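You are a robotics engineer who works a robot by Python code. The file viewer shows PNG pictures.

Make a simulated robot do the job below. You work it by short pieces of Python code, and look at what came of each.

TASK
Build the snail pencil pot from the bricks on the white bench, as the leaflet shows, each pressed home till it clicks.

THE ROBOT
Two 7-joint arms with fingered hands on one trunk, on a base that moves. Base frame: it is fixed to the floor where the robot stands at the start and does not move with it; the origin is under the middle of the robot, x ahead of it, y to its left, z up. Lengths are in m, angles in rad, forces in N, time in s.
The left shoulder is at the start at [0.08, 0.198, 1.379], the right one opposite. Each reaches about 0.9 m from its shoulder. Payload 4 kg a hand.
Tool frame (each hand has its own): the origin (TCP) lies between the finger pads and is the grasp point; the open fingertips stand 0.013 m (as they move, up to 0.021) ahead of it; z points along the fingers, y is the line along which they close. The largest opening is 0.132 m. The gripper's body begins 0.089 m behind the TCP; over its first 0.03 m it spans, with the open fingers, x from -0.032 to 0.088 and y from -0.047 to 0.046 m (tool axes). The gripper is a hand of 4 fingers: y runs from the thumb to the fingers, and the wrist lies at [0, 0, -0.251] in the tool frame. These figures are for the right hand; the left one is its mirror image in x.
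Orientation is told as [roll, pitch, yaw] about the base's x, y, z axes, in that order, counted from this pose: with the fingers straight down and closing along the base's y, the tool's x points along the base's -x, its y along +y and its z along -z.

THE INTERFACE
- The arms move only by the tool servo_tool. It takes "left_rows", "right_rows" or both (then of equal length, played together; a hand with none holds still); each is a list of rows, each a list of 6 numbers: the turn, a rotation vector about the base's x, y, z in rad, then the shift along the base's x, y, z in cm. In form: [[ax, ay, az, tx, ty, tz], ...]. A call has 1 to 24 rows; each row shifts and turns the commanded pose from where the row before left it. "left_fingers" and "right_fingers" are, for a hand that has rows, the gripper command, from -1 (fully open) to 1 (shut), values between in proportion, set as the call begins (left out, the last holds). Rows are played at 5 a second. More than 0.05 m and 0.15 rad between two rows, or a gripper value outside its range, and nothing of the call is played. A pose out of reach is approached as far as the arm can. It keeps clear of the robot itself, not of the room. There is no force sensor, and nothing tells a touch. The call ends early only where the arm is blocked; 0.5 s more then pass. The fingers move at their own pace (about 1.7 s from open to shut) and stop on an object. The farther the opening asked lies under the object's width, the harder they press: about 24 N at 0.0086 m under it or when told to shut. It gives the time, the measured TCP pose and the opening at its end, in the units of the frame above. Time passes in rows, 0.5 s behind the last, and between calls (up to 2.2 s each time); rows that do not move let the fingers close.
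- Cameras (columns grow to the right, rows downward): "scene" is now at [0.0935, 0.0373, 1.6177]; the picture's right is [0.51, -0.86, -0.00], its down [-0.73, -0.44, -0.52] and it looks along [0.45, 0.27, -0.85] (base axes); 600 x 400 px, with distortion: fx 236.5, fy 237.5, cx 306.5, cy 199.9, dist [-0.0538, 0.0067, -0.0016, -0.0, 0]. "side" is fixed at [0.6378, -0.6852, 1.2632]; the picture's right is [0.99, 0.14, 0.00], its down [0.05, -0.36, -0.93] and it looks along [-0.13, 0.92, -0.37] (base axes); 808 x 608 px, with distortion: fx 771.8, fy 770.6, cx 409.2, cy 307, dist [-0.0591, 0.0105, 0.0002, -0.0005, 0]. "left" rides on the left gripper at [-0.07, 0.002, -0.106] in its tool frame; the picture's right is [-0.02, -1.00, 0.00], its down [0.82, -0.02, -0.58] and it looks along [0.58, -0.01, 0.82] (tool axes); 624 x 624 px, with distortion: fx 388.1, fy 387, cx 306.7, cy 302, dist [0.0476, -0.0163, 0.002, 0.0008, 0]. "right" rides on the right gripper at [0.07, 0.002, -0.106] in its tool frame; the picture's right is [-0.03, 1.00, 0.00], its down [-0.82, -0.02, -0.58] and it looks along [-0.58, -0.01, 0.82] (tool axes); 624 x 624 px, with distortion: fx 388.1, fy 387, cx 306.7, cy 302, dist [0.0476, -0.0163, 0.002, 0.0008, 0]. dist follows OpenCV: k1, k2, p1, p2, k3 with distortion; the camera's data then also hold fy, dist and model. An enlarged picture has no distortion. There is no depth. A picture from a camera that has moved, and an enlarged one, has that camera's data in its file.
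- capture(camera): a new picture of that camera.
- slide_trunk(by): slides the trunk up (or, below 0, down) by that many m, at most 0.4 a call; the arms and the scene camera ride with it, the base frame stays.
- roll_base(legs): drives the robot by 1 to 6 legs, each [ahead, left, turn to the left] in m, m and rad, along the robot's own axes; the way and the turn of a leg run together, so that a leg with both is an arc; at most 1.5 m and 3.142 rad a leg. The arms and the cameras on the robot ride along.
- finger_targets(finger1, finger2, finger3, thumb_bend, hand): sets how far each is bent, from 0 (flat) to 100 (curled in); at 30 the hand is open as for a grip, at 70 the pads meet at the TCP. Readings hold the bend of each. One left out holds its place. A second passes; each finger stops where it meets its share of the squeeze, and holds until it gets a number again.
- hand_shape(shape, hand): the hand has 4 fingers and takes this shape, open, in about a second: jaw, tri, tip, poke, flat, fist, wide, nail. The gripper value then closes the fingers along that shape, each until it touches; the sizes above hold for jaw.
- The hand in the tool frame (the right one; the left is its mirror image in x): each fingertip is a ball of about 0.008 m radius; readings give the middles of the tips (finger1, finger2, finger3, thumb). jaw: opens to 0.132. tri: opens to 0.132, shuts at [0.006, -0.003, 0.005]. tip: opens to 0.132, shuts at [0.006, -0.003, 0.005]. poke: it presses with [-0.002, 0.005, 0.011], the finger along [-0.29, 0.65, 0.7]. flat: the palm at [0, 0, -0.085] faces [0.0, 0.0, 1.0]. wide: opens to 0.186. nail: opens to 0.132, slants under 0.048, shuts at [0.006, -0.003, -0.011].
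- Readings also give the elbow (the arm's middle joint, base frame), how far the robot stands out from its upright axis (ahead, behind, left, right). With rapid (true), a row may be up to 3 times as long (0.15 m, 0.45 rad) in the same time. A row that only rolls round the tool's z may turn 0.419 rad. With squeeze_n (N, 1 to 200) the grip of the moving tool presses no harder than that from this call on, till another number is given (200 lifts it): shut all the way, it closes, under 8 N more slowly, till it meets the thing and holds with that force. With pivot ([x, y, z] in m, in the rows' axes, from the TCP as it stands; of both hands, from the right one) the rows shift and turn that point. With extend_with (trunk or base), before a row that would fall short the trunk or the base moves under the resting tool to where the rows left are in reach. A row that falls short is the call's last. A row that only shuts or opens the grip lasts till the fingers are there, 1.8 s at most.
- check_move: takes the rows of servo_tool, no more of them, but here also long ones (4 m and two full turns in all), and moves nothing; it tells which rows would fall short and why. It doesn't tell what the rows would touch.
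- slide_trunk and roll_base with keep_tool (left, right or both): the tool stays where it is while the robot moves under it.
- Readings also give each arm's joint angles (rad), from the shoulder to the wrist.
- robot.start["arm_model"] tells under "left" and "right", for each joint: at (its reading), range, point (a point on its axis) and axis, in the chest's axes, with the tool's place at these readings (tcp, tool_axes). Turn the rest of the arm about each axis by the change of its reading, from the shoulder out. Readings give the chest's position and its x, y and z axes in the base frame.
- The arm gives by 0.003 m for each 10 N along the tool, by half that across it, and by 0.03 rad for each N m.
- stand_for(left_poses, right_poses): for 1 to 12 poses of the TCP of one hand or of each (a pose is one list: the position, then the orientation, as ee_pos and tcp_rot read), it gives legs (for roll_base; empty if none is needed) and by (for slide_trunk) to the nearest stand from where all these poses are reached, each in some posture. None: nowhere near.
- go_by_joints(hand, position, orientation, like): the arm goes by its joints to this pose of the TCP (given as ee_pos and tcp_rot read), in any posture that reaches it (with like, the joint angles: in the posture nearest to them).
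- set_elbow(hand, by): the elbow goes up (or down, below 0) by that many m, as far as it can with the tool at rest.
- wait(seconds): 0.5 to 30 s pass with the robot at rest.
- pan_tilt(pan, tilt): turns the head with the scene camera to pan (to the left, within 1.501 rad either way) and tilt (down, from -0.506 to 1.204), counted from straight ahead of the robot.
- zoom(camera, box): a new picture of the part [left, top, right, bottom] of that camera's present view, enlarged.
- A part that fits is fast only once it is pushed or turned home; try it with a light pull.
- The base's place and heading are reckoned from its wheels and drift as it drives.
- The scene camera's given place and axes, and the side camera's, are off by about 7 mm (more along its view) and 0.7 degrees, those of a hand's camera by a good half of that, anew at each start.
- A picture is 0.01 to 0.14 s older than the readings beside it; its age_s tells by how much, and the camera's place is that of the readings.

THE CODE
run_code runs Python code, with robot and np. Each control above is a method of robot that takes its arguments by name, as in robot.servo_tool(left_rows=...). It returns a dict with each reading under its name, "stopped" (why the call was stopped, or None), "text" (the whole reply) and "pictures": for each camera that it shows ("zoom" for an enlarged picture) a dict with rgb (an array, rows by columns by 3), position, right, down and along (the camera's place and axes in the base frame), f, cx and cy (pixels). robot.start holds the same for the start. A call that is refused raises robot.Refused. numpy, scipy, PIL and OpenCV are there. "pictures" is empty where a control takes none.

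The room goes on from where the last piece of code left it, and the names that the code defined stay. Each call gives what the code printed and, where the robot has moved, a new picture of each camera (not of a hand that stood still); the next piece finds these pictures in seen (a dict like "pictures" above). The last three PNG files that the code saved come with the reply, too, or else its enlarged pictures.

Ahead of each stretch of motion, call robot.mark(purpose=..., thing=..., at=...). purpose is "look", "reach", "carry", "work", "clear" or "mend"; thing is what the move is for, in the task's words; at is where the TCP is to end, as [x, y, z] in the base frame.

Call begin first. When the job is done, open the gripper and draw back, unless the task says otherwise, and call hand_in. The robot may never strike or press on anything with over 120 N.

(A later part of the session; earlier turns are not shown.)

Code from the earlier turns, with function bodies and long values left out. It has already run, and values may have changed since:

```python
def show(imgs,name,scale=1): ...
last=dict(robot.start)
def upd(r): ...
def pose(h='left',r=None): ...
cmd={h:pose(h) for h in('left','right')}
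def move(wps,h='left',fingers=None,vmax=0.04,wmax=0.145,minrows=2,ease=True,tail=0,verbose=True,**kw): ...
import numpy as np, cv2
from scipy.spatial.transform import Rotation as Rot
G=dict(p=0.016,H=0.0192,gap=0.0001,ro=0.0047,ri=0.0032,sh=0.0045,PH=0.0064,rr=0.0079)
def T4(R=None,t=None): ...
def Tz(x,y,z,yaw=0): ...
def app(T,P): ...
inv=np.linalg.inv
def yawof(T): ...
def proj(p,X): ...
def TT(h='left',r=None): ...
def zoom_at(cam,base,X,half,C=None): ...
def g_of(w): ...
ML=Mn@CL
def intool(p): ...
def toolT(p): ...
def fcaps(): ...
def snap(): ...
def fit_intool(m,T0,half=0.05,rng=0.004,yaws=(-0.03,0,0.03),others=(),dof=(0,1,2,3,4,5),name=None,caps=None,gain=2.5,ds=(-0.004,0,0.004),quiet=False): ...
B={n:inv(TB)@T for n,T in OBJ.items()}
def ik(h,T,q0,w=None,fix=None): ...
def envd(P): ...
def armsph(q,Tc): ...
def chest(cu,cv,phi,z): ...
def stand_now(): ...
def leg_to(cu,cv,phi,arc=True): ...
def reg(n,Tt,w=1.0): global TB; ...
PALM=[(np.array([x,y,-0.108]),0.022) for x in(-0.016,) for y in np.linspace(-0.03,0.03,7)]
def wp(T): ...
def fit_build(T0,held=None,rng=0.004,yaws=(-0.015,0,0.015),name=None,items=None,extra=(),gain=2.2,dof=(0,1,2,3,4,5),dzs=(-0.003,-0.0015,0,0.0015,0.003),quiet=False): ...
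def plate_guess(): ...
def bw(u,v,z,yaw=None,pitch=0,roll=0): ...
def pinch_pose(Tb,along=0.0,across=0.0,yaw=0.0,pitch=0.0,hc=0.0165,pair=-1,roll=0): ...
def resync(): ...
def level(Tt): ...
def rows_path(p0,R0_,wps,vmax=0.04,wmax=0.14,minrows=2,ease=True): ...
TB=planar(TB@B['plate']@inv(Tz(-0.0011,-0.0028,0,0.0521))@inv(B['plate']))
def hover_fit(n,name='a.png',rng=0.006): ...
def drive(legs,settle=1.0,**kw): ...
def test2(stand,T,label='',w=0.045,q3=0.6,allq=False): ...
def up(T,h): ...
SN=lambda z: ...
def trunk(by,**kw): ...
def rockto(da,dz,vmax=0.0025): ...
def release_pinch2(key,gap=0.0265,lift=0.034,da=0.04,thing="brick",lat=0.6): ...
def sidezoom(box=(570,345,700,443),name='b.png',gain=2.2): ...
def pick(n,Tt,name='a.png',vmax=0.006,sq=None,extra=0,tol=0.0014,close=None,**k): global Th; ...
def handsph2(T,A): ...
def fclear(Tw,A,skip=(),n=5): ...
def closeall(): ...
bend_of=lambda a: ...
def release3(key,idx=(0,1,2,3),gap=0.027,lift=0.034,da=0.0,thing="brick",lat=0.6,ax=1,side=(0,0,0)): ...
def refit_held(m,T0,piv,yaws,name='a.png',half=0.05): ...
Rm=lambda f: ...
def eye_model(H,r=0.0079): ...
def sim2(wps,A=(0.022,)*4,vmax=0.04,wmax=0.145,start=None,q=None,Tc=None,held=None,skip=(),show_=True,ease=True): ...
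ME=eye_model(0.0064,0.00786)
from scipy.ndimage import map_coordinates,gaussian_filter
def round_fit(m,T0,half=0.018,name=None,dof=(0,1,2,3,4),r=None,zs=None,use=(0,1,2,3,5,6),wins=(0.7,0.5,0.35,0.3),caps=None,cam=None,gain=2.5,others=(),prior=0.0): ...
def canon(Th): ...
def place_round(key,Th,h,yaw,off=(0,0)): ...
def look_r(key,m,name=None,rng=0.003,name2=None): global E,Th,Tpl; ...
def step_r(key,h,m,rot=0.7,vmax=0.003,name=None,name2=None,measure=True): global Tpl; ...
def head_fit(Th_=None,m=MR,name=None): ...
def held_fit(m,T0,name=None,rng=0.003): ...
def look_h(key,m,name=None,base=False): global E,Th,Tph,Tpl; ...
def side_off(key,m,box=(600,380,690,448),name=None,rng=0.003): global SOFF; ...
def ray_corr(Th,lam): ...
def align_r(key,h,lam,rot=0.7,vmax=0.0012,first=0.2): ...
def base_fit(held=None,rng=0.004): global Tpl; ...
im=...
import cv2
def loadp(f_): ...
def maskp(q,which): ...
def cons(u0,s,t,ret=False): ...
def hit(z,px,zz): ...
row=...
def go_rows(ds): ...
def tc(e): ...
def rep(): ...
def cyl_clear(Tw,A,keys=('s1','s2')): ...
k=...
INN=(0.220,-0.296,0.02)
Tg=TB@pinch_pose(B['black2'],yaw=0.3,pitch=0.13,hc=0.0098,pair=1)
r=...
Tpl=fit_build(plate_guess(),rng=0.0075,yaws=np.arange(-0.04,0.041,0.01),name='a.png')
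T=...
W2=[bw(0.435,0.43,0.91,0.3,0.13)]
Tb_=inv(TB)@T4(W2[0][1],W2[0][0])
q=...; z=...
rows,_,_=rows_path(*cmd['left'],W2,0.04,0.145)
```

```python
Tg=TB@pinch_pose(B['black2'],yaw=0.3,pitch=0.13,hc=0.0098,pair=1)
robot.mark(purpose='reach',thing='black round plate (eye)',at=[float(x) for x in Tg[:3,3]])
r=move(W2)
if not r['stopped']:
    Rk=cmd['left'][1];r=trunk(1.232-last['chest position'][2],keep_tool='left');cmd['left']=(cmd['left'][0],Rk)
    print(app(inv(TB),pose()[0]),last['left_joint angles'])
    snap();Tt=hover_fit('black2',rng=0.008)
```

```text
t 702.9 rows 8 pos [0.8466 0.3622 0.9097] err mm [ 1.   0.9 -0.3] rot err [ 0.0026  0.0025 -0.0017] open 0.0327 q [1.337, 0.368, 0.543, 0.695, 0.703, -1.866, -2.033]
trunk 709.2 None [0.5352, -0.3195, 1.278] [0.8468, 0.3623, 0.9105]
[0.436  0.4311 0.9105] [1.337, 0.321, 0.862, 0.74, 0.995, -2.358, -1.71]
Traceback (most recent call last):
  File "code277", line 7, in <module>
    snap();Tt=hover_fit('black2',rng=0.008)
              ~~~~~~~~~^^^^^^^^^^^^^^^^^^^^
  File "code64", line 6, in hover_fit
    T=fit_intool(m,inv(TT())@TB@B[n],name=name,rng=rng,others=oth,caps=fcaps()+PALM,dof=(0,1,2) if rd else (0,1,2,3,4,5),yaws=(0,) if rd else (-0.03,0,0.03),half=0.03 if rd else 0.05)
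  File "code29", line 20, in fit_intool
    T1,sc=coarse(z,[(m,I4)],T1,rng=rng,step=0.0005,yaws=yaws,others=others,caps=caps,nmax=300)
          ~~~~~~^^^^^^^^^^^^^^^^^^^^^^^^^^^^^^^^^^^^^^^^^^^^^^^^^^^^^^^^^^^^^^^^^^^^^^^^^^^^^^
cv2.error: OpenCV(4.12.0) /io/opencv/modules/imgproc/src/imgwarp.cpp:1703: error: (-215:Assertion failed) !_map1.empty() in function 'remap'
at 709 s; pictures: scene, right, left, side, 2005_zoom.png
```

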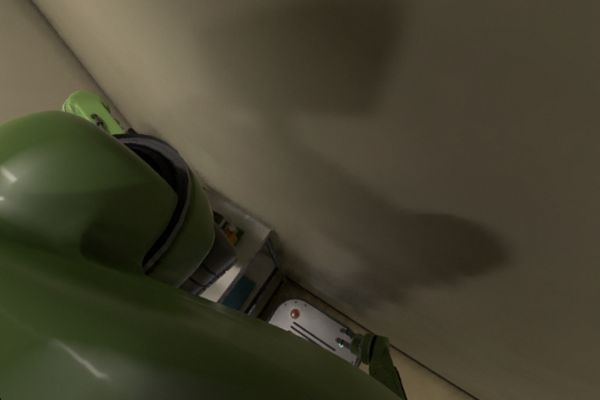

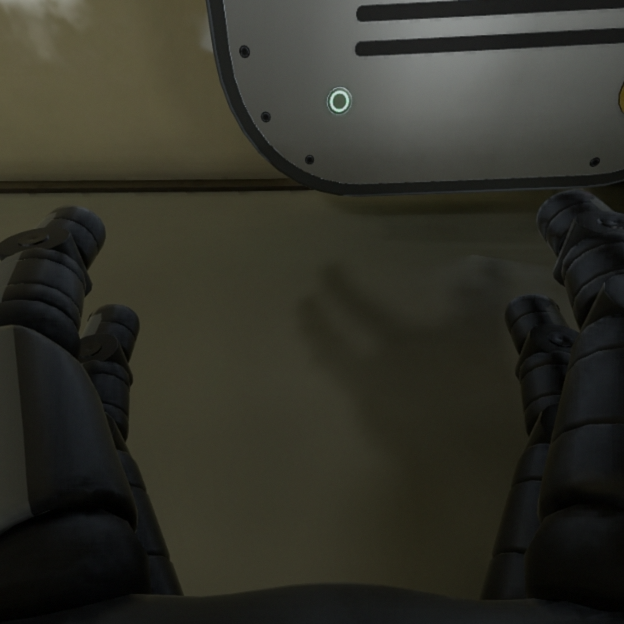

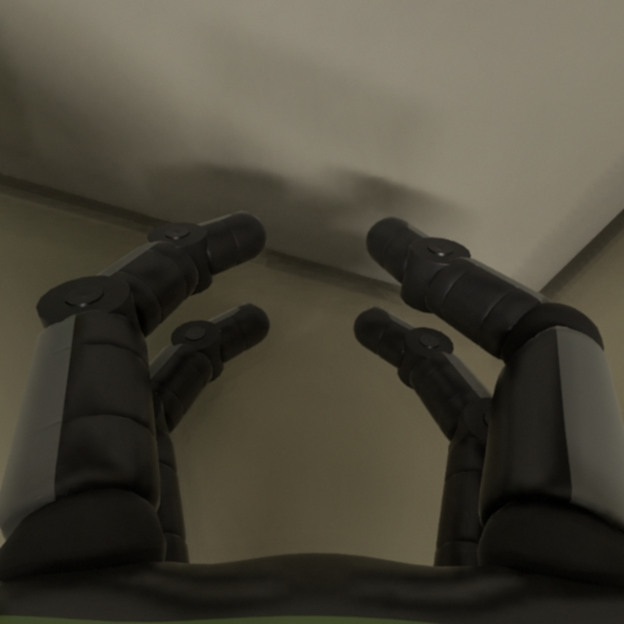

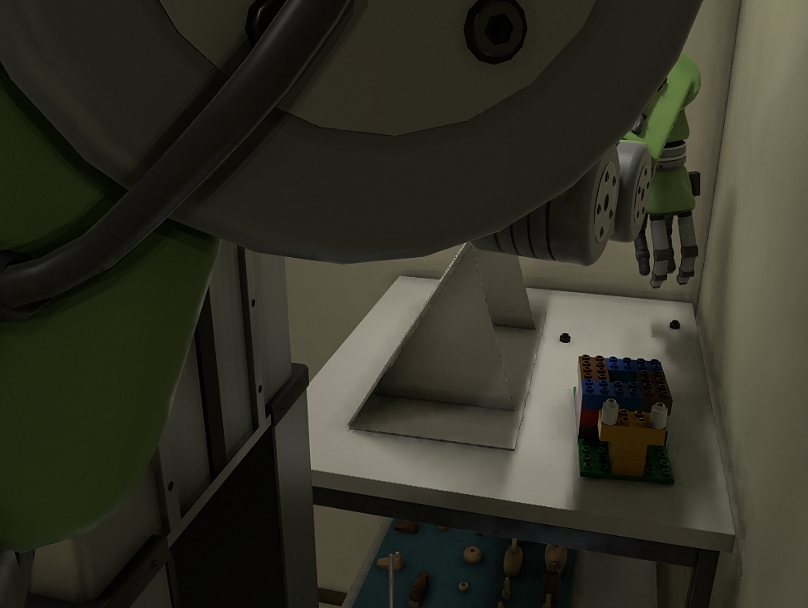

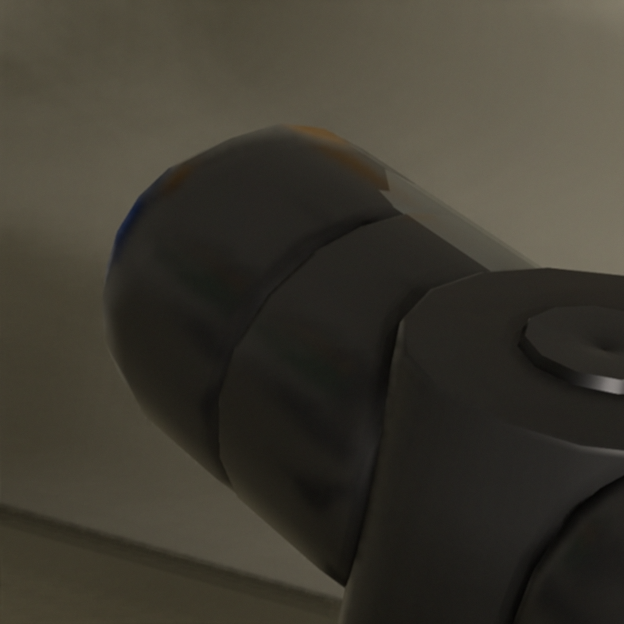

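```python
print(r['text'][:1600])
resync()
for yaw,pitch in((0.3,0.13),(0.4,0.15)):
    Tg=TB@pinch_pose(B['black2'],yaw=yaw,pitch=pitch,hc=0.0093,pair=1)
    test2(SN(last['chest position'][2]),inv(TB)@Tg,'now',w=0.04,q3=1.0)
    rows,_,_=rows_path(*cmd['left'],[wp(up(Tg,0.035)),wp(Tg)],0.04,0.145)
    print(robot.check_move(left_rows=rows)['text'][:700])
```

```text
time: 709.2
left_ee_pos: [0.8468, 0.3623, 0.9105]
left_tcp_rot: [-0.005, 0.128, -2.976]
left_opening: 0.0327
left_shape: jaw
left_bend: [60.0, 61.0, 60.0, 60.0]
left_fingertips: [[-0.0178, 0.0242, 0.0049], [0.0182, 0.0243, 0.0046], [0.0181, -0.024, 0.0053], [-0.018, -0.0242, 0.0053]]
left_joint angles: [1.337, 0.321, 0.862, 0.74, 0.995, -2.358, -1.71]
left_elbow: [0.715, 0.0722, 1.092]
right_ee_pos: [0.6723, -0.4885, 0.5168]
right_tcp_rot: [-0.001, 0.001, -0.114]
right_opening: 0.1318
right_shape: jaw
right_bend: [30.0, 30.0, 30.0, 30.0]
right_fingertips: [[0.0177, 0.0743, 0.005], [-0.0185, 0.074, 0.0046], [-0.0178, -0.0736, 0.0052], [0.0183, -0.0742, 0.0053]]
right_joint angles: [-0.548, -0.782, 0.538, 1.136, 2.862, 1.042, 1.84]
right_elbow: [0.4807, -0.579, 0.9879]
right hand out of reach, approached as far as the arm can: row 1
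trunk travel left (down, up): [-0.688, 0.152]
robot x, y, heading: [0.5339, -0.3237, -0.113]
stands out: [0.275, 0.275, 0.781, 0.337]
chest position: [0.5352, -0.3195, 1.278]
chest axes: [[0.9934, -0.1147, -0.0003], [0.1147, 0.9934, -0.0014], [0.0004, 0.0014, 1.0]]
head pan, tilt: [0.552, 1.051]
now          r=0.59 D=0.627 err=0 q [ 1.34  0.84  0.48  0.04  0.57 -1.55 -2.2 ] arm [38. 87. 71.] hand [ 22.  66. 107.]
every row is in reach
left fingertips at the last pose, as now bent (base frame): [[0.855, 0.394, 0.803], [0.89, 0.4, 0.808], [0.882, 0.447, 0.808], [0.847, 0.441, 0.804]]
now          r=0.58 D=0.621 err=0 q [ 1.34  0.76  0.57  0.04  0.58 -1.54 -2.11] arm [41. 93. 67.] hand [ 18.  69. 104.]
every row is in reach
left fingertips at the last pose, as now bent (base frame): [[0.858, 0.391, 0.803], [0.893, 0.4, 0.808], [0.88, 0.446, 0.808], [0.846, 0.437, 0.803]]
at 709 s; pictures: scene, side
```

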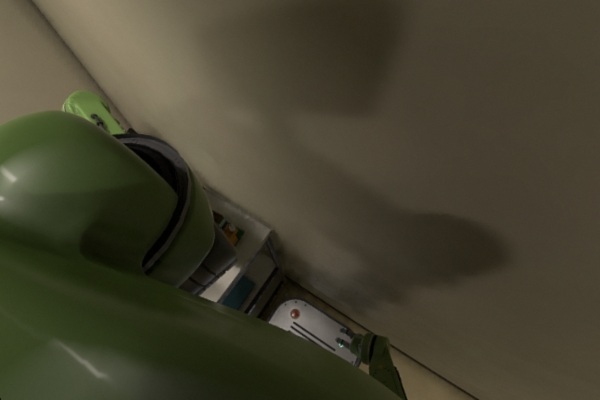

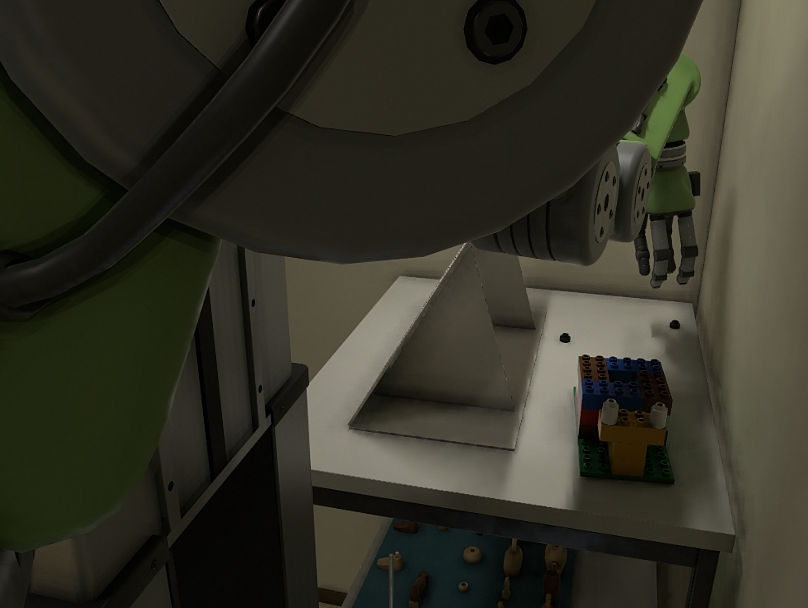

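```python
KP=dict(yaw=0.4,pitch=0.13,pair=1)
Tg=TB@pinch_pose(B['black2'],hc=0.0098,**KP)
robot.mark(purpose='reach',thing='black round plate (eye)',at=[float(x) for x in Tg[:3,3]])
fclear(up(Tg,0.03),(0.096,0.024,0.024,0.096));fclear(Tg,(0.096,0.024,0.024,0.096),skip=('black2',))
r=upd(robot.finger_targets(hand='left',finger1=18,thumb_bend=18));print(r['left_fingertips'],r['left_bend'],r['stopped'])
r=move([wp(up(Tg,0.032))],vmax=0.025,tail=2)
print(last['chest position'],last['left_fingertips'])
Tt=hover_fit('black2',rng=0.008)
```

```text
hand clearance mm {'wall': 18.1, 'black2': 23.3, 'bench': 26.3, 'lwall': 41.1, 'leaflet': 115.5}
hand clearance mm {'bench': -3.7, 'wall': 18.1, 'lwall': 41.1, 'black1': 100.7, 'leaflet': 106.9}
[[-0.0179, 0.0661, 0.0037], [0.0182, 0.0243, 0.0046], [0.0181, -0.024, 0.0053], [-0.017, -0.0676, 0.0052]] [35.0, 61.0, 60.0, 37.0] None
t 712.6 rows 10 pos [0.8675 0.4193 0.8443] err mm [-0.2 -0.   1.6] rot err [ 0.0037  0.0052 -0.0014] open 0.1612 q [1.332, 0.681, 0.412, 0.569, 0.724, -1.925, -1.894]
[0.5354, -0.3193, 1.278] [[-0.0173, 0.0866, -0.0012], [0.0182, 0.0243, 0.0046], [0.0181, -0.024, 0.0053], [-0.0181, -0.0903, -0.0028]]
fit mm [17.73 -2.97 49.33] rot [-0.03   -0.1233  0.3977] 0.756 2.91 126 147 0.057
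black2 vs map mm [ 3.5  4.9 -0.7] 0.0
at 713 s; pictures: scene, left, side, a.png
```

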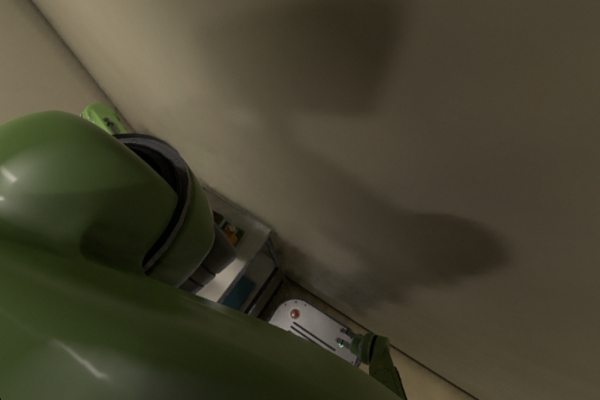

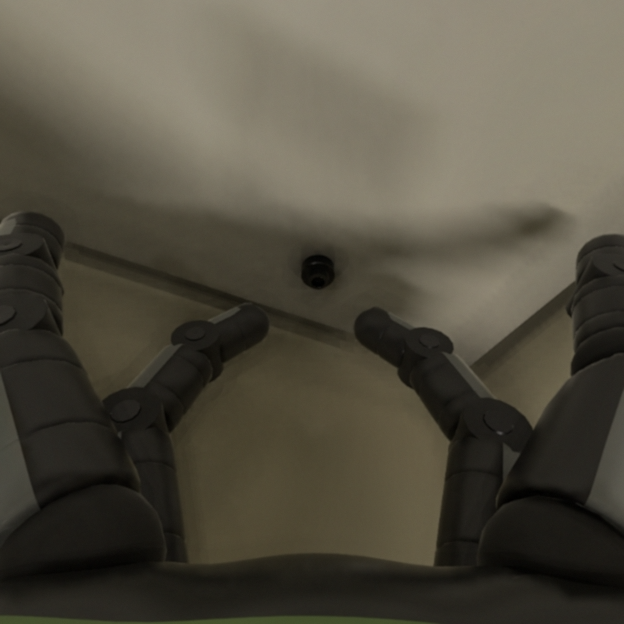

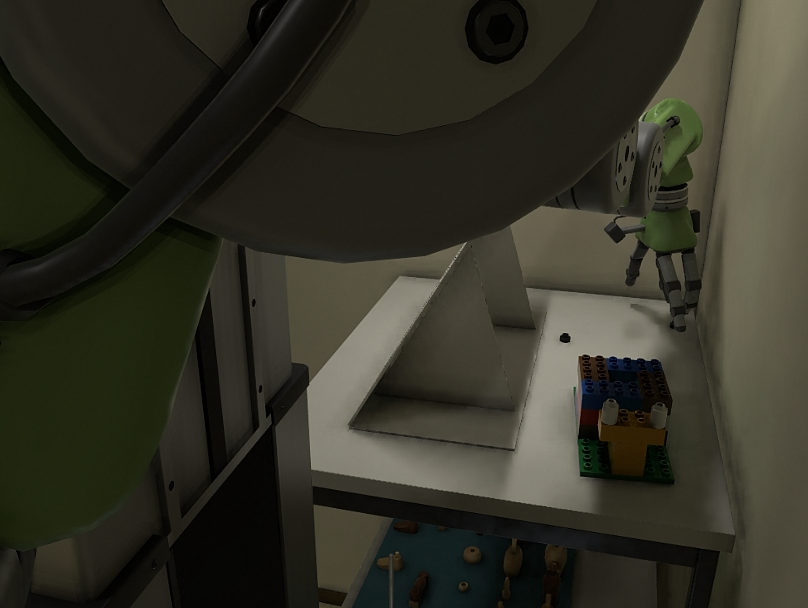

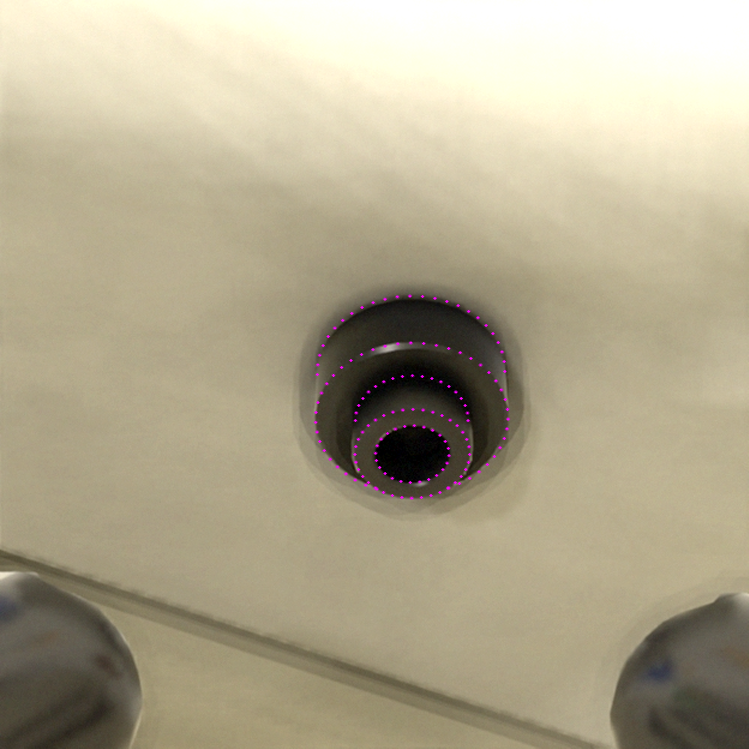

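```python
from scipy.spatial import ConvexHull
import matplotlib
def avg_zoom(X,half,n=4):
    base=intool(seen['left']);zs=[zoom_at('left',base,X,half) for _ in range(n)]
    z=intool(zs[0]);z['rgb']=np.mean([q['rgb'].astype(float) for q in zs],0);return z
z=avg_zoom(app(Tt,[0,0,0.005]),0.016)
print(z['f'],z['rgb'].shape,G)
im=np.clip(255*(z['rgb']/255.*3.0)**0.8,0,255).astype(np.uint8);show(cv2.resize(im,None,fx=1.5,fy=1.5),'a.png')
q=proj(z,app(Tt,[0,0,0.003]))[0];row=z['rgb'][int(q[1])-3:int(q[1])+4].mean((0,2));k=z['f']/np.linalg.norm(Tt[:3,3]-z['position'])*0.00786
print(np.round(row[int(q[0]-k)-12:int(q[0]-k)+12]));print(np.round(row[int(q[0]+k)-12:int(q[0]+k)+12]),k)
```

```text
Traceback (most recent call last):
  File "code280", line 2, in <module>
    import matplotlib
ModuleNotFoundError: No module named 'matplotlib'
at 713 s; pictures: none, as the robot has not moved
```

```python
import cv2
def avg_zoom(X,half,n=4):
    base=intool(seen['left']);zs=[zoom_at('left',base,X,half) for _ in range(n)]
    z=intool(zs[0]);z['rgb']=np.mean([q['rgb'].astype(float) for q in zs],0);return z
z=avg_zoom(app(Tt,[0,0,0.005]),0.016)
print(z['f'],z['rgb'].shape,G)
im=np.clip(255*(z['rgb']/255.*3.0)**0.8,0,255).astype(np.uint8);show(cv2.resize(im,None,fx=1.5,fy=1.5),'a.png')
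q=proj(z,app(Tt,[0,0,0.003]))[0];row=z['rgb'][int(q[1])-3:int(q[1])+4].mean((0,2));k=z['f']/np.linalg.norm(Tt[:3,3]-z['position'])*0.00786
print(np.round(row[int(q[0]-k)-12:int(q[0]-k)+12]));print(np.round(row[int(q[0]+k)-12:int(q[0]+k)+12]),k)
```

```text
3513.3 (624, 624, 3) {'p': 0.016, 'H': 0.0192, 'gap': 0.00028, 'ro': 0.0046, 'ri': 0.00295, 'sh': 0.00435, 'PH': 0.0071, 'rr': 0.0079}
[47. 48. 48. 47. 47. 47. 47. 47. 51. 56. 57. 54. 51. 48. 46. 42. 36. 30. 25. 24. 23. 24. 24. 24.]
[21. 21. 21. 21. 21. 21. 21. 21. 22. 21. 23. 28. 37. 45. 51. 54. 51. 36. 25. 27. 30. 31. 32. 32.] 149.74816184189058
at 713 s; pictures: a.png
```

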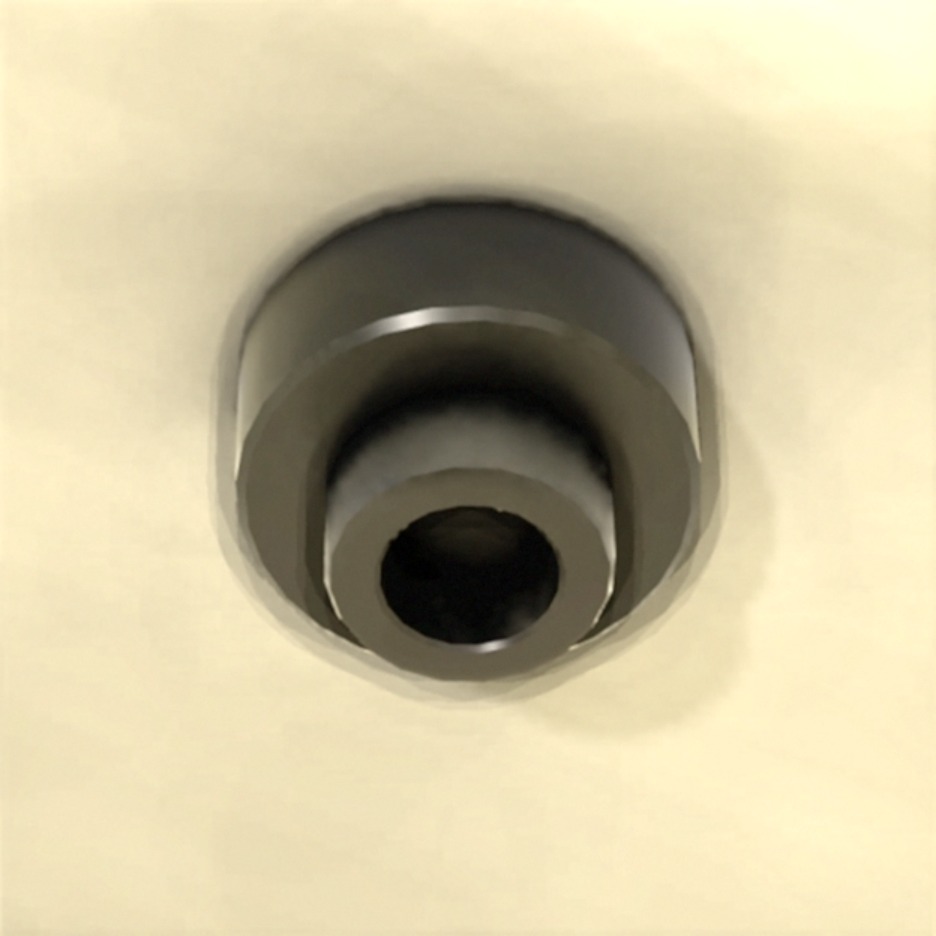

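```python
def along(Th,lam): return ray_corr(Th,lam)
Tb=level(ray_corr(Tt,-0.001));print('eye in bench',app(inv(TB),Tb[:3,3]))
resync()
Tg=pinch_pose(Tb,hc=0.0100,**KP);print('yaw',yawof(inv(TB)@Tb))
fclear(Tg,(0.088,0.024,0.024,0.09),skip=('black2',))
p,R=cmd['left'];mid=Tg[:3,3].copy();mid[2]=p[2]+0.3*(mid[2]-p[2])
print(np.round((Tg[:3,3]-p)*1000,1),Rot.from_matrix(Tg[:3,:3]@R.T).as_rotvec())
rows,_,_=rows_path(p,R,[(mid,Tg[:3,:3]),wp(Tg)],0.006,0.03)
print(robot.check_move(left_rows=rows)['text'][:700])
```

```text
eye in bench [0.4695 0.5022 0.7969]
yaw 0.0014082375921259775
hand clearance mm {'bench': -4.9, 'wall': 14.7, 'lwall': 41.5, 'black1': 102.4, 'leaflet': 110.7}
[  3.7   4.2 -34.9] [ 0.     -0.      0.0014]
every row is in reach
left fingertips at the last pose, as now bent (base frame): [[0.878, 0.334, 0.807], [0.896, 0.404, 0.806], [0.884, 0.451, 0.806], [0.831, 0.505, 0.809]]
at 713 s; pictures: scene, side
```

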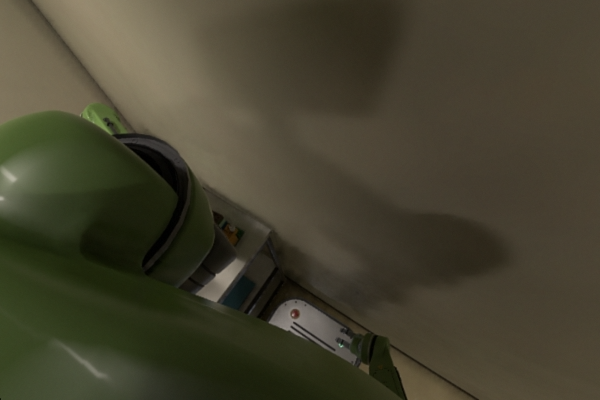

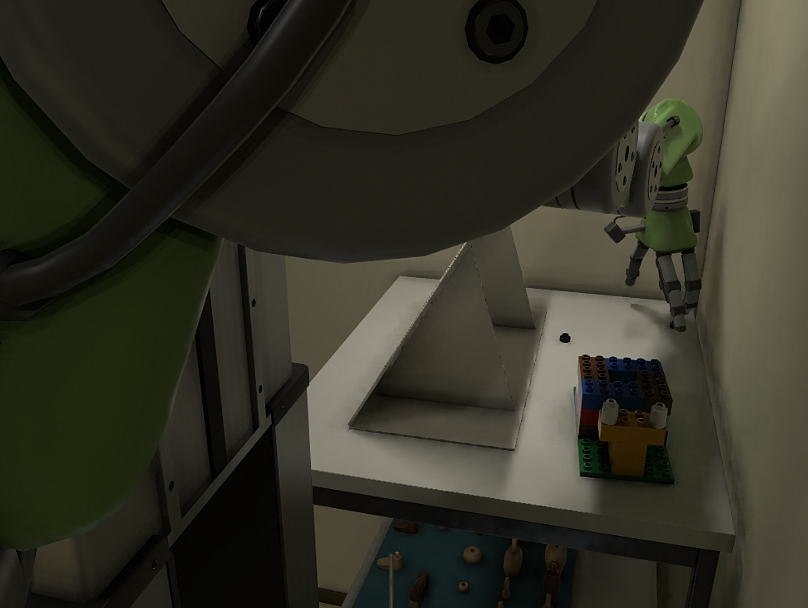

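```python
resync();Tb=level(ray_corr(Tt,-0.001));print('eye in bench',app(inv(TB),Tb[:3,3]))
Tg=pinch_pose(Tb,hc=0.0100,**KP)
p,R=cmd['left'];mid=Tg[:3,3].copy();mid[2]=p[2]+0.3*(mid[2]-p[2]);print(np.round((Tg[:3,3]-p)*1000,1))
robot.mark(purpose='reach',thing='black round plate (eye)',at=[float(x) for x in Tg[:3,3]])
r=move([(mid,Tg[:3,:3]),wp(Tg)],vmax=0.006,wmax=0.03,tail=2,squeeze_n=12)
print(last['chest position'],last['left_fingertips'])
snap();T0=inv(Tg)@Tb
T1=fit_intool(ME,T0,half=0.025,dof=(0,1,2),yaws=(0,),caps=fcaps()+PALM,name='a.png');print('off',np.round((T1[:3,3]-T0[:3,3])*1000,2))
T1c=ray_corr(T1,-0.001);print('tips in part',np.round(app(inv(canon(T1c)),np.array(last['left_fingertips']))*1000,1).tolist());print('eye z',(TT()@T1c)[2,3],(toolT(seen['left'])@T1c)[2,3])
z=avg_zoom(app(T1,[0,0,0.005]),0.036,2);show(cv2.resize(np.clip(255*(z['rgb']/255.*3.0)**0.8,0,255).astype(np.uint8),None,fx=1.5,fy=1.5),'b.png')
```

```text
eye in bench [0.4698 0.5021 0.7986]
[  3.9   4.1 -33.2]
t 714.7 rows 9 pos [0.8707 0.4229 0.8117] err mm [-1.1 -0.4  0.5] rot err [ 0.0064  0.0028 -0.0035] open 0.1616 q [1.33, 0.768, 0.272, 0.513, 0.651, -1.772, -1.976]
[0.5349, -0.3199, 1.278] [[-0.0173, 0.0866, -0.0012], [0.0182, 0.0243, 0.0046], [0.0181, -0.024, 0.0053], [-0.0181, -0.0903, -0.0028]]
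fit mm [17.12  0.1  16.96] rot [-0.026  -0.1283  0.3994] 0.812 2.24 124 143 0.053
off [0.42 0.1  2.05]
tips in part [[-35.8, -86.5, 12.8], [0.2, -24.2, 11.7], [0.1, 24.1, 11.0], [-36.8, 90.4, 14.3]]
eye z 0.7978101926064671 0.7979398887783252
at 715 s; pictures: scene, left, side, a.png, b.png
```

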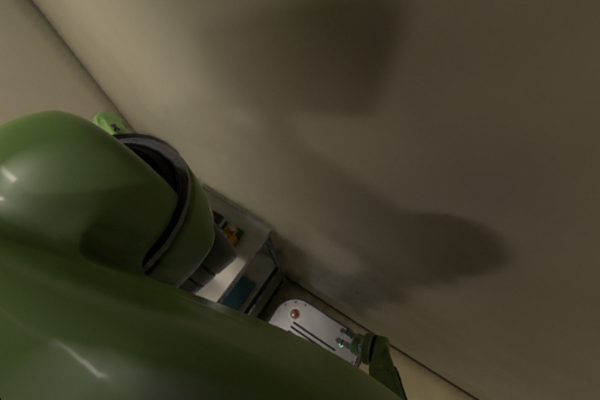

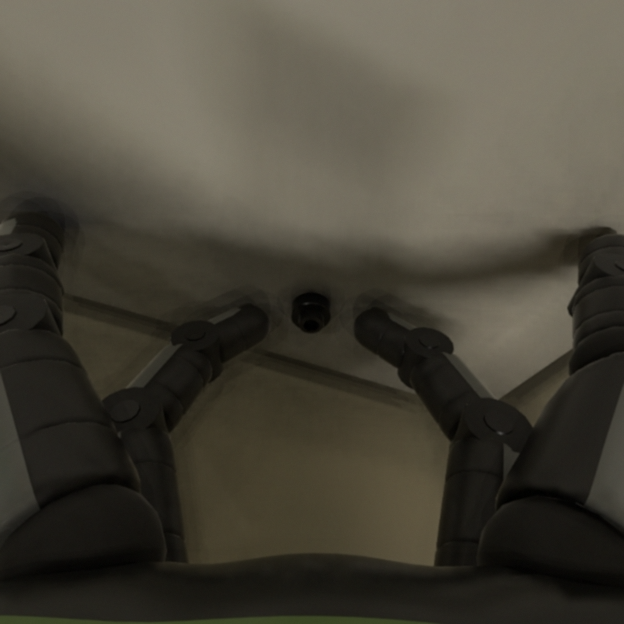

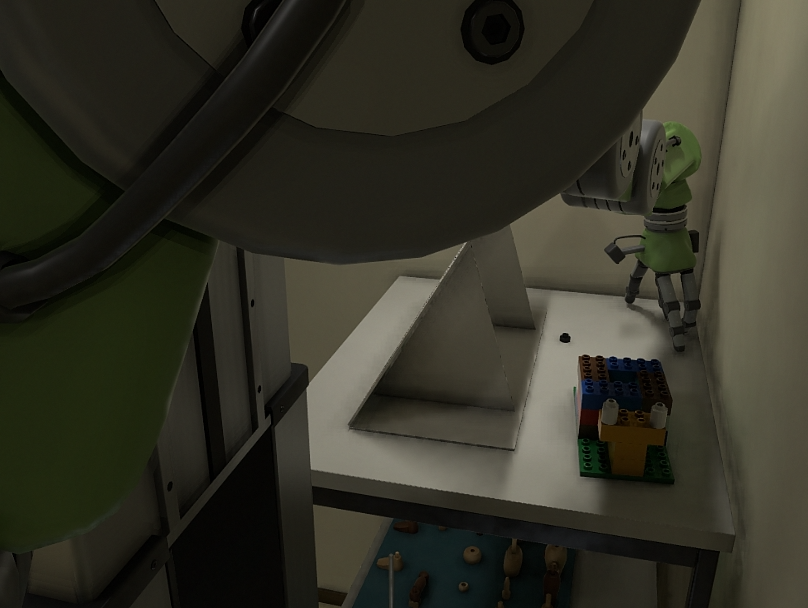

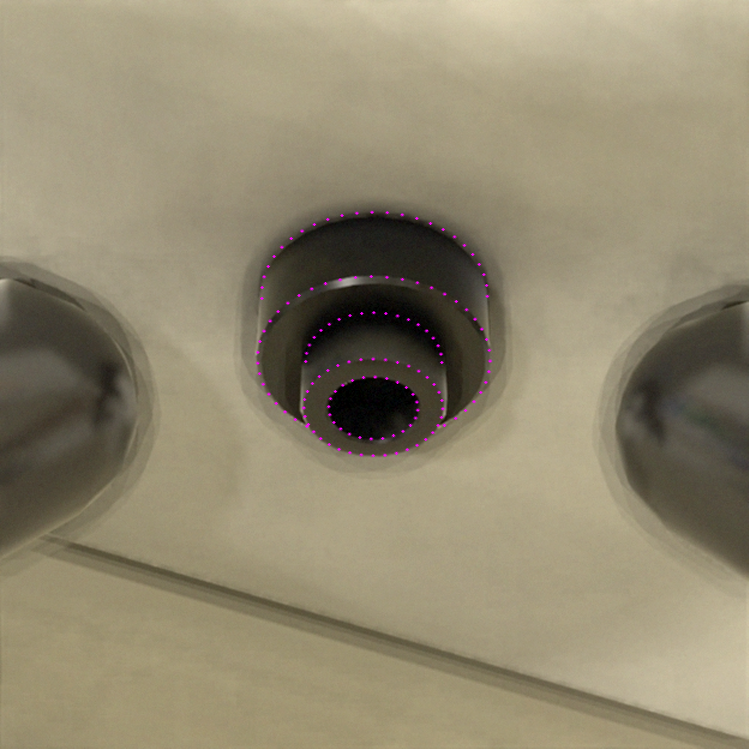

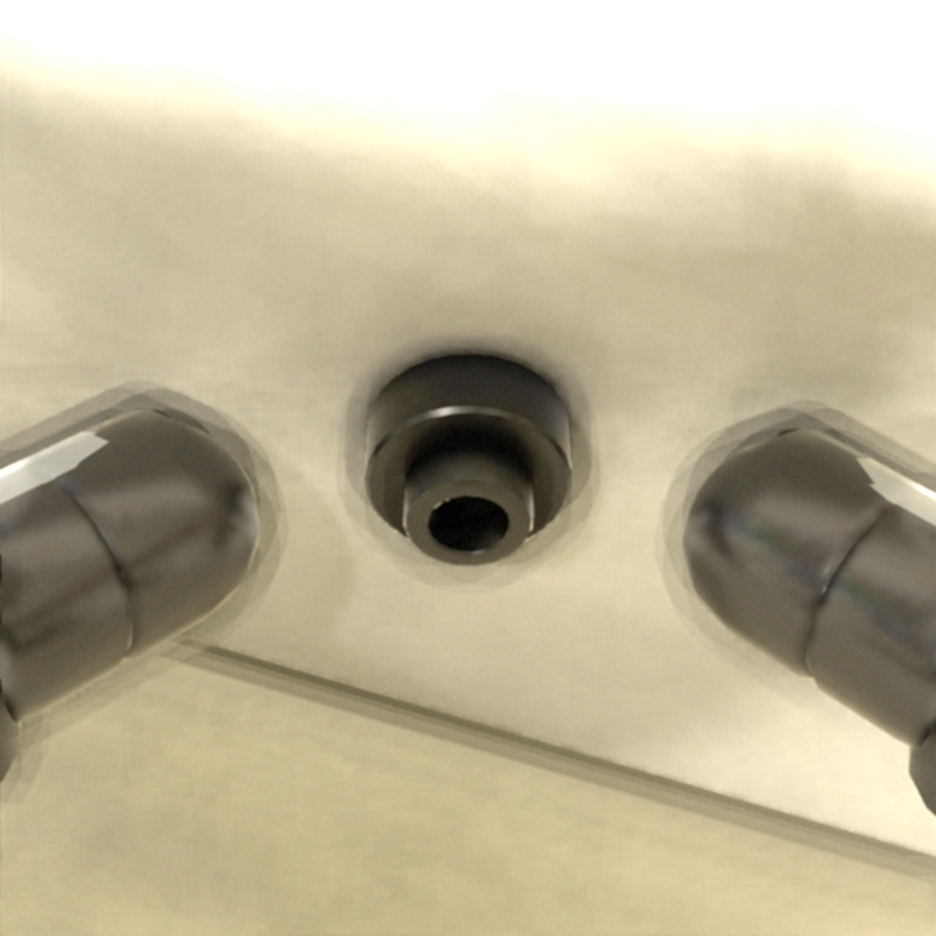

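```python
Tref1=T1.copy();Wref1=TT().copy()
p,R=cmd['left'];r=move([(p+[0,0,-0.0022],None)],vmax=0.0012,ease=False,tail=3)
print(last['left_fingertips'])
snap();T2=fit_intool(ME,T1@Tz(0,0,0.002),half=0.025,dof=(0,1,2),yaws=(0,),caps=fcaps()+PALM,rng=0.002)
d=(inv(canon(T1))@canon(T2))[:3,3];ray=canon(T1)[:3,:3].T@(T1[:3,3]-ML[:3,3]);ray/=np.linalg.norm(ray)
print('eye moved in hand (part axes) mm',np.round(d*1000,2),'as pure z',np.round((d-ray*d[0]/ray[0])*1000,2))
z=avg_zoom(app(T2,[0,0,0.005]),0.036,2);show(cv2.resize(np.clip(255*(z['rgb']/255.*3.0)**0.8,0,255).astype(np.uint8),None,fx=1.5,fy=1.5),'b.png')
```

```text
t 715.8 rows 5 pos [0.8706 0.4232 0.8115] err mm [-1.2 -0.1  2.5] rot err [ 0.009  -0.0027 -0.0014] open 0.1616 q [1.33, 0.773, 0.265, 0.51, 0.651, -1.765, -1.981]
[[-0.0173, 0.0866, -0.0012], [0.0182, 0.0243, 0.0046], [0.0181, -0.024, 0.0053], [-0.0181, -0.0903, -0.0028]]
fit mm [17.07  0.38 16.6 ] rot [-0.026  -0.1283  0.3994] 0.861 1.59 126 143 0.048
eye moved in hand (part axes) mm [-0.09 -0.28  0.35] as pure z [ 0.   -0.28  0.25]
at 716 s; pictures: scene, side, b.png
```

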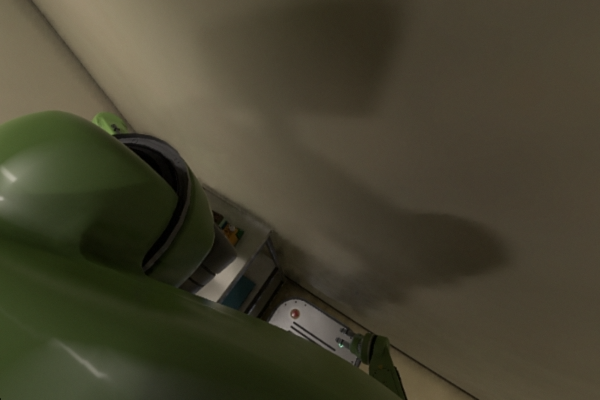

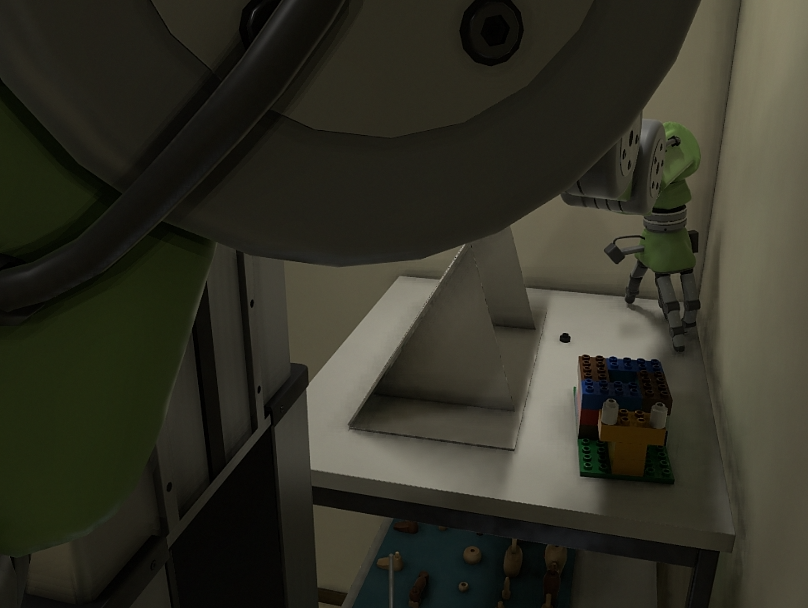

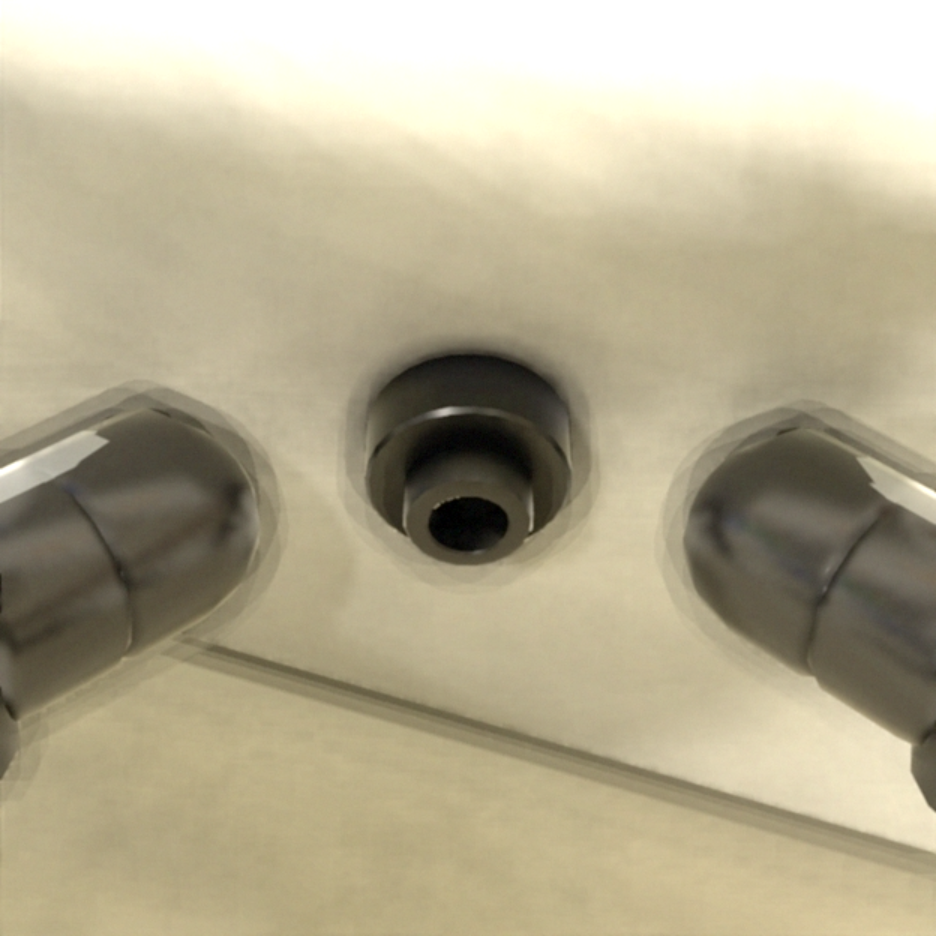

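```python
def side_edges(T,z,z0,z1,r=0.00786,win=0.0009,plot=True,nz=12):
    """mean colour profile across the two side outlines of a round part; s in mm outward from the model's outline"""
    C=np.array(z['position']);c=app(inv(T),C);a0=np.arctan2(c[1],c[0]);b=np.arccos(r/np.hypot(c[0],c[1]));s=np.arange(-win,win+1e-6,0.00002);out=[]
    for sg in(-1,1):
        a=a0+sg*b;n=np.array([np.cos(a),np.sin(a),0]);pr=[]
        for zz in np.linspace(z0,z1,nz):
            q=proj(z,app(T,(r+s)[:,None]*n+[0,0,zz]));pr.append(np.stack([map_coordinates(z['rgb'][:,:,ch].astype(float),[q[:,1],q[:,0]],order=1) for ch in range(3)],1))
        out.append(np.mean(pr,0))
    return s*1000,out
z=avg_zoom(app(T2,[0,0,0.005]),0.018,4)
s,pr=side_edges(T2,z,0.002,0.0055)
for p_ in pr:print([(round(float(a),2),int(round(b))) for a,b in zip(s[25:85:2],p_.mean(1)[25:85:2])])
show(cv2.resize(np.clip(255*(z['rgb']/255.*3.5)**0.8,0,255).astype(np.uint8),None,fx=1.5,fy=1.5),'b.png')
print(np.linalg.norm(T2[:3,3]-ML[:3,3]))
```

```text
[(-0.4, 29), (-0.36, 31), (-0.32, 33), (-0.28, 35), (-0.24, 37), (-0.2, 39), (-0.16, 42), (-0.12, 45), (-0.08, 46), (-0.04, 43), (0.0, 36), (0.04, 31), (0.08, 31), (0.12, 33), (0.16, 35), (0.2, 35), (0.24, 35), (0.28, 36), (0.32, 36), (0.36, 36), (0.4, 36), (0.44, 36), (0.48, 36), (0.52, 37), (0.56, 37), (0.6, 37), (0.64, 37), (0.68, 38), (0.72, 40), (0.76, 44)]
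[(-0.4, 29), (-0.36, 31), (-0.32, 32), (-0.28, 34), (-0.24, 35), (-0.2, 37), (-0.16, 38), (-0.12, 40), (-0.08, 43), (-0.04, 48), (0.0, 53), (0.04, 56), (0.08, 56), (0.12, 52), (0.16, 47), (0.2, 45), (0.24, 45), (0.28, 45), (0.32, 46), (0.36, 46), (0.4, 46), (0.44, 46), (0.48, 46), (0.52, 46), (0.56, 46), (0.6, 46), (0.64, 46), (0.68, 47), (0.72, 47), (0.76, 47)]
0.15645551495191898
at 716 s; pictures: b.png
```

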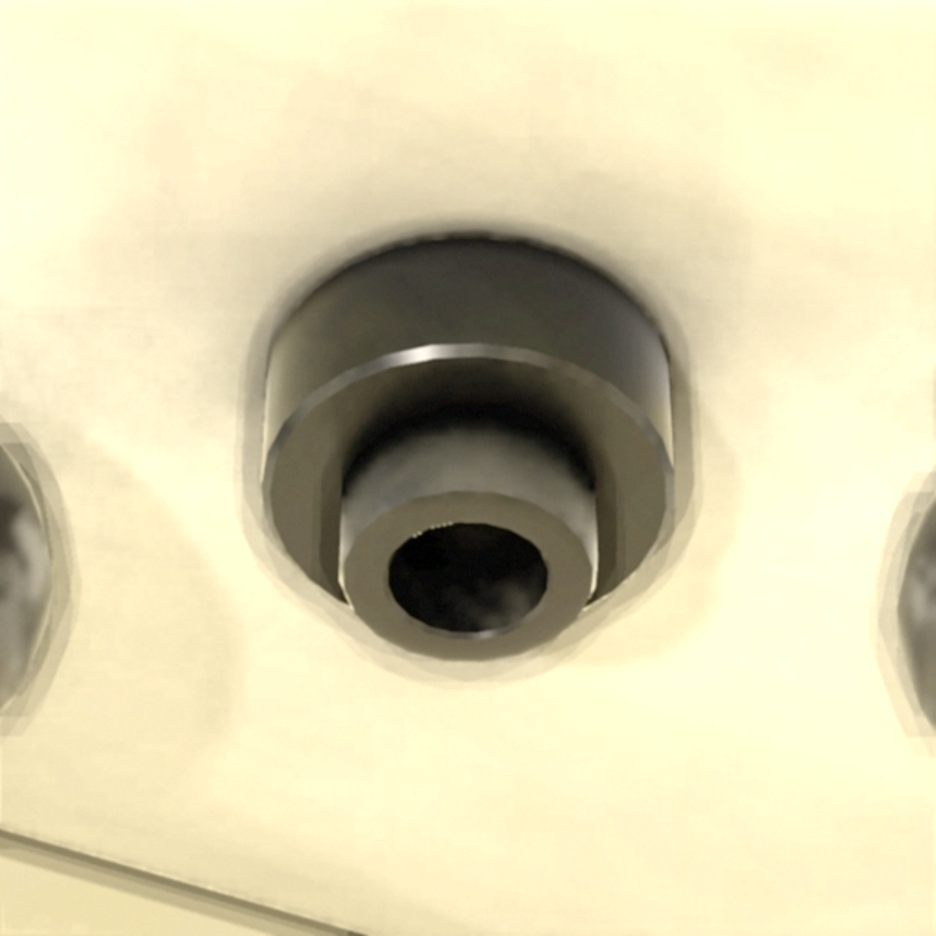

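```python
def unwrap(T,z,zz,r0,r1,na=1080,dr=0.00001):
    a=np.linspace(-np.pi,np.pi,na,endpoint=False);r=np.arange(r0,r1,dr);A,Rr=np.meshgrid(a,r)
    q=proj(z,app(T,np.c_[(Rr*np.cos(A)).ravel(),(Rr*np.sin(A)).ravel(),np.full(A.size,zz)]))
    return a,r,np.stack([map_coordinates(z['rgb'][:,:,ch].astype(float),[q[:,1],q[:,0]],order=3).reshape(A.shape) for ch in range(3)],-1)
Tc_=canon(T2)
ims=[unwrap(Tc_,z,0.0064,0.0068,0.0088)[2],unwrap(Tc_,z,0.01075,0.0024,0.0054)[2],unwrap(Tc_,z,0.0,0.0070,0.0086)[2]]
im=np.vstack([np.vstack([i,np.full((4,1080,3),255)]) for i in ims]);im=np.clip(255*(im/255.*4)**0.8,0,255).astype(np.uint8)
for y in (106,204+55,204+220,204+304+86):im[y,::12]=(255,0,255)
show(im,'a.png')
```

```text
code286:7: RuntimeWarning: invalid value encountered in power
  im=np.vstack([np.vstack([i,np.full((4,1080,3),255)]) for i in ims]);im=np.clip(255*(im/255.*4)**0.8,0,255).astype(np.uint8)
code286:7: RuntimeWarning: invalid value encountered in cast
  im=np.vstack([np.vstack([i,np.full((4,1080,3),255)]) for i in ims]);im=np.clip(255*(im/255.*4)**0.8,0,255).astype(np.uint8)
at 716 s; pictures: a.png
```

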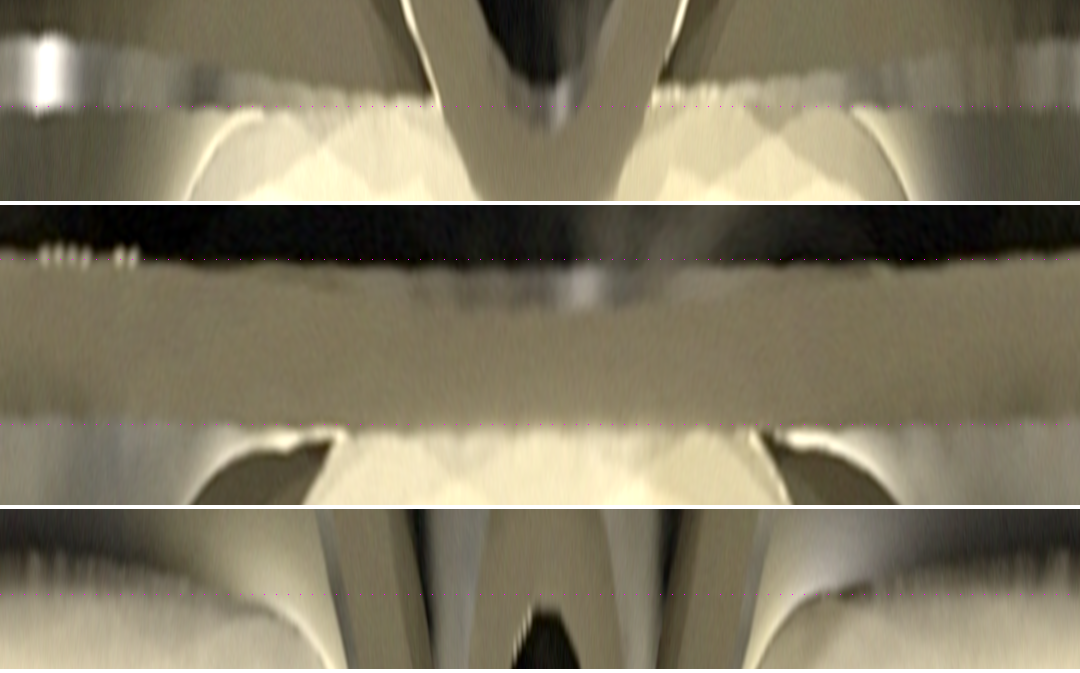

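```python
Tc_=canon(ray_corr(T2,-0.0018));tp=app(inv(Tc_),np.array(last['left_fingertips']));print(np.round(tp*1000,1).tolist())
off=tp[1:3].mean(0);W=TT()@Tc_;dxy=-(W[:3,:3]@[off[0],off[1],0]);print(np.round(dxy*1000,2))
p,R=cmd['left'];r=move([(p+dxy*1.1+[0,0,0.0009],None)],vmax=0.002,ease=False,tail=0)
r=upd(robot.finger_targets(hand='left',finger2=70,finger3=70));print(r['left_fingertips'],r['left_bend'],r['stopped'])
r=upd(robot.wait(seconds=0.7));print(r['left_fingertips'],r['left_bend'],r['left_ee_pos'],cmd['left'][0])
snap();T3=fit_intool(ME,T2,half=0.025,dof=(0,1,2),yaws=(0,),rng=0.003,name='a.png')
print('tips in part',np.round(app(inv(canon(ray_corr(T3,-0.0018))),np.array(last['left_fingertips']))*1000,1).tolist())
z=avg_zoom(app(T3,[0,0,0.005]),0.024,3);show(cv2.resize(np.clip(255*(z['rgb']/255.*3.5)**0.8,0,255).astype(np.uint8),None,fx=1.5,fy=1.5),'b.png')
```

```text
[[-35.2, -86.2, 11.9], [0.8, -23.9, 10.7], [0.8, 24.4, 10.0], [-36.2, 90.7, 13.4]]
[-0.69 -0.46 -0.01]
t 716.5 rows 2 pos [0.8706 0.4228 0.8115] err mm [-0.5  0.   1.6] rot err [ 0.0077 -0.002  -0.0035] open 0.1616 q [1.33, 0.761, 0.276, 0.517, 0.654, -1.772, -1.977]
[[-0.0173, 0.0866, -0.0012], [0.0181, 0.0218, 0.0052], [0.0187, -0.0217, 0.0057], [-0.0183, -0.0901, -0.0026]] [18.0, 61.0, 61.0, 25.0] None
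[[-0.0173, 0.0866, -0.0012], [0.0182, 0.0217, 0.0059], [0.0187, -0.0217, 0.0057], [-0.0183, -0.0901, -0.0026]] [18.0, 61.0, 61.0, 24.0] [0.871, 0.4227, 0.8127] [0.8711 0.4228 0.8099]
fit mm [17.17  0.19 18.16] rot [-0.026  -0.1283  0.3994] 0.822 1.71 127 143 0.05
tips in part [[-35.5, -86.4, 13.4], [0.7, -21.5, 11.0], [1.1, 21.9, 11.2], [-36.6, 90.3, 14.7]]
at 718 s; pictures: scene, side, a.png, b.png
```

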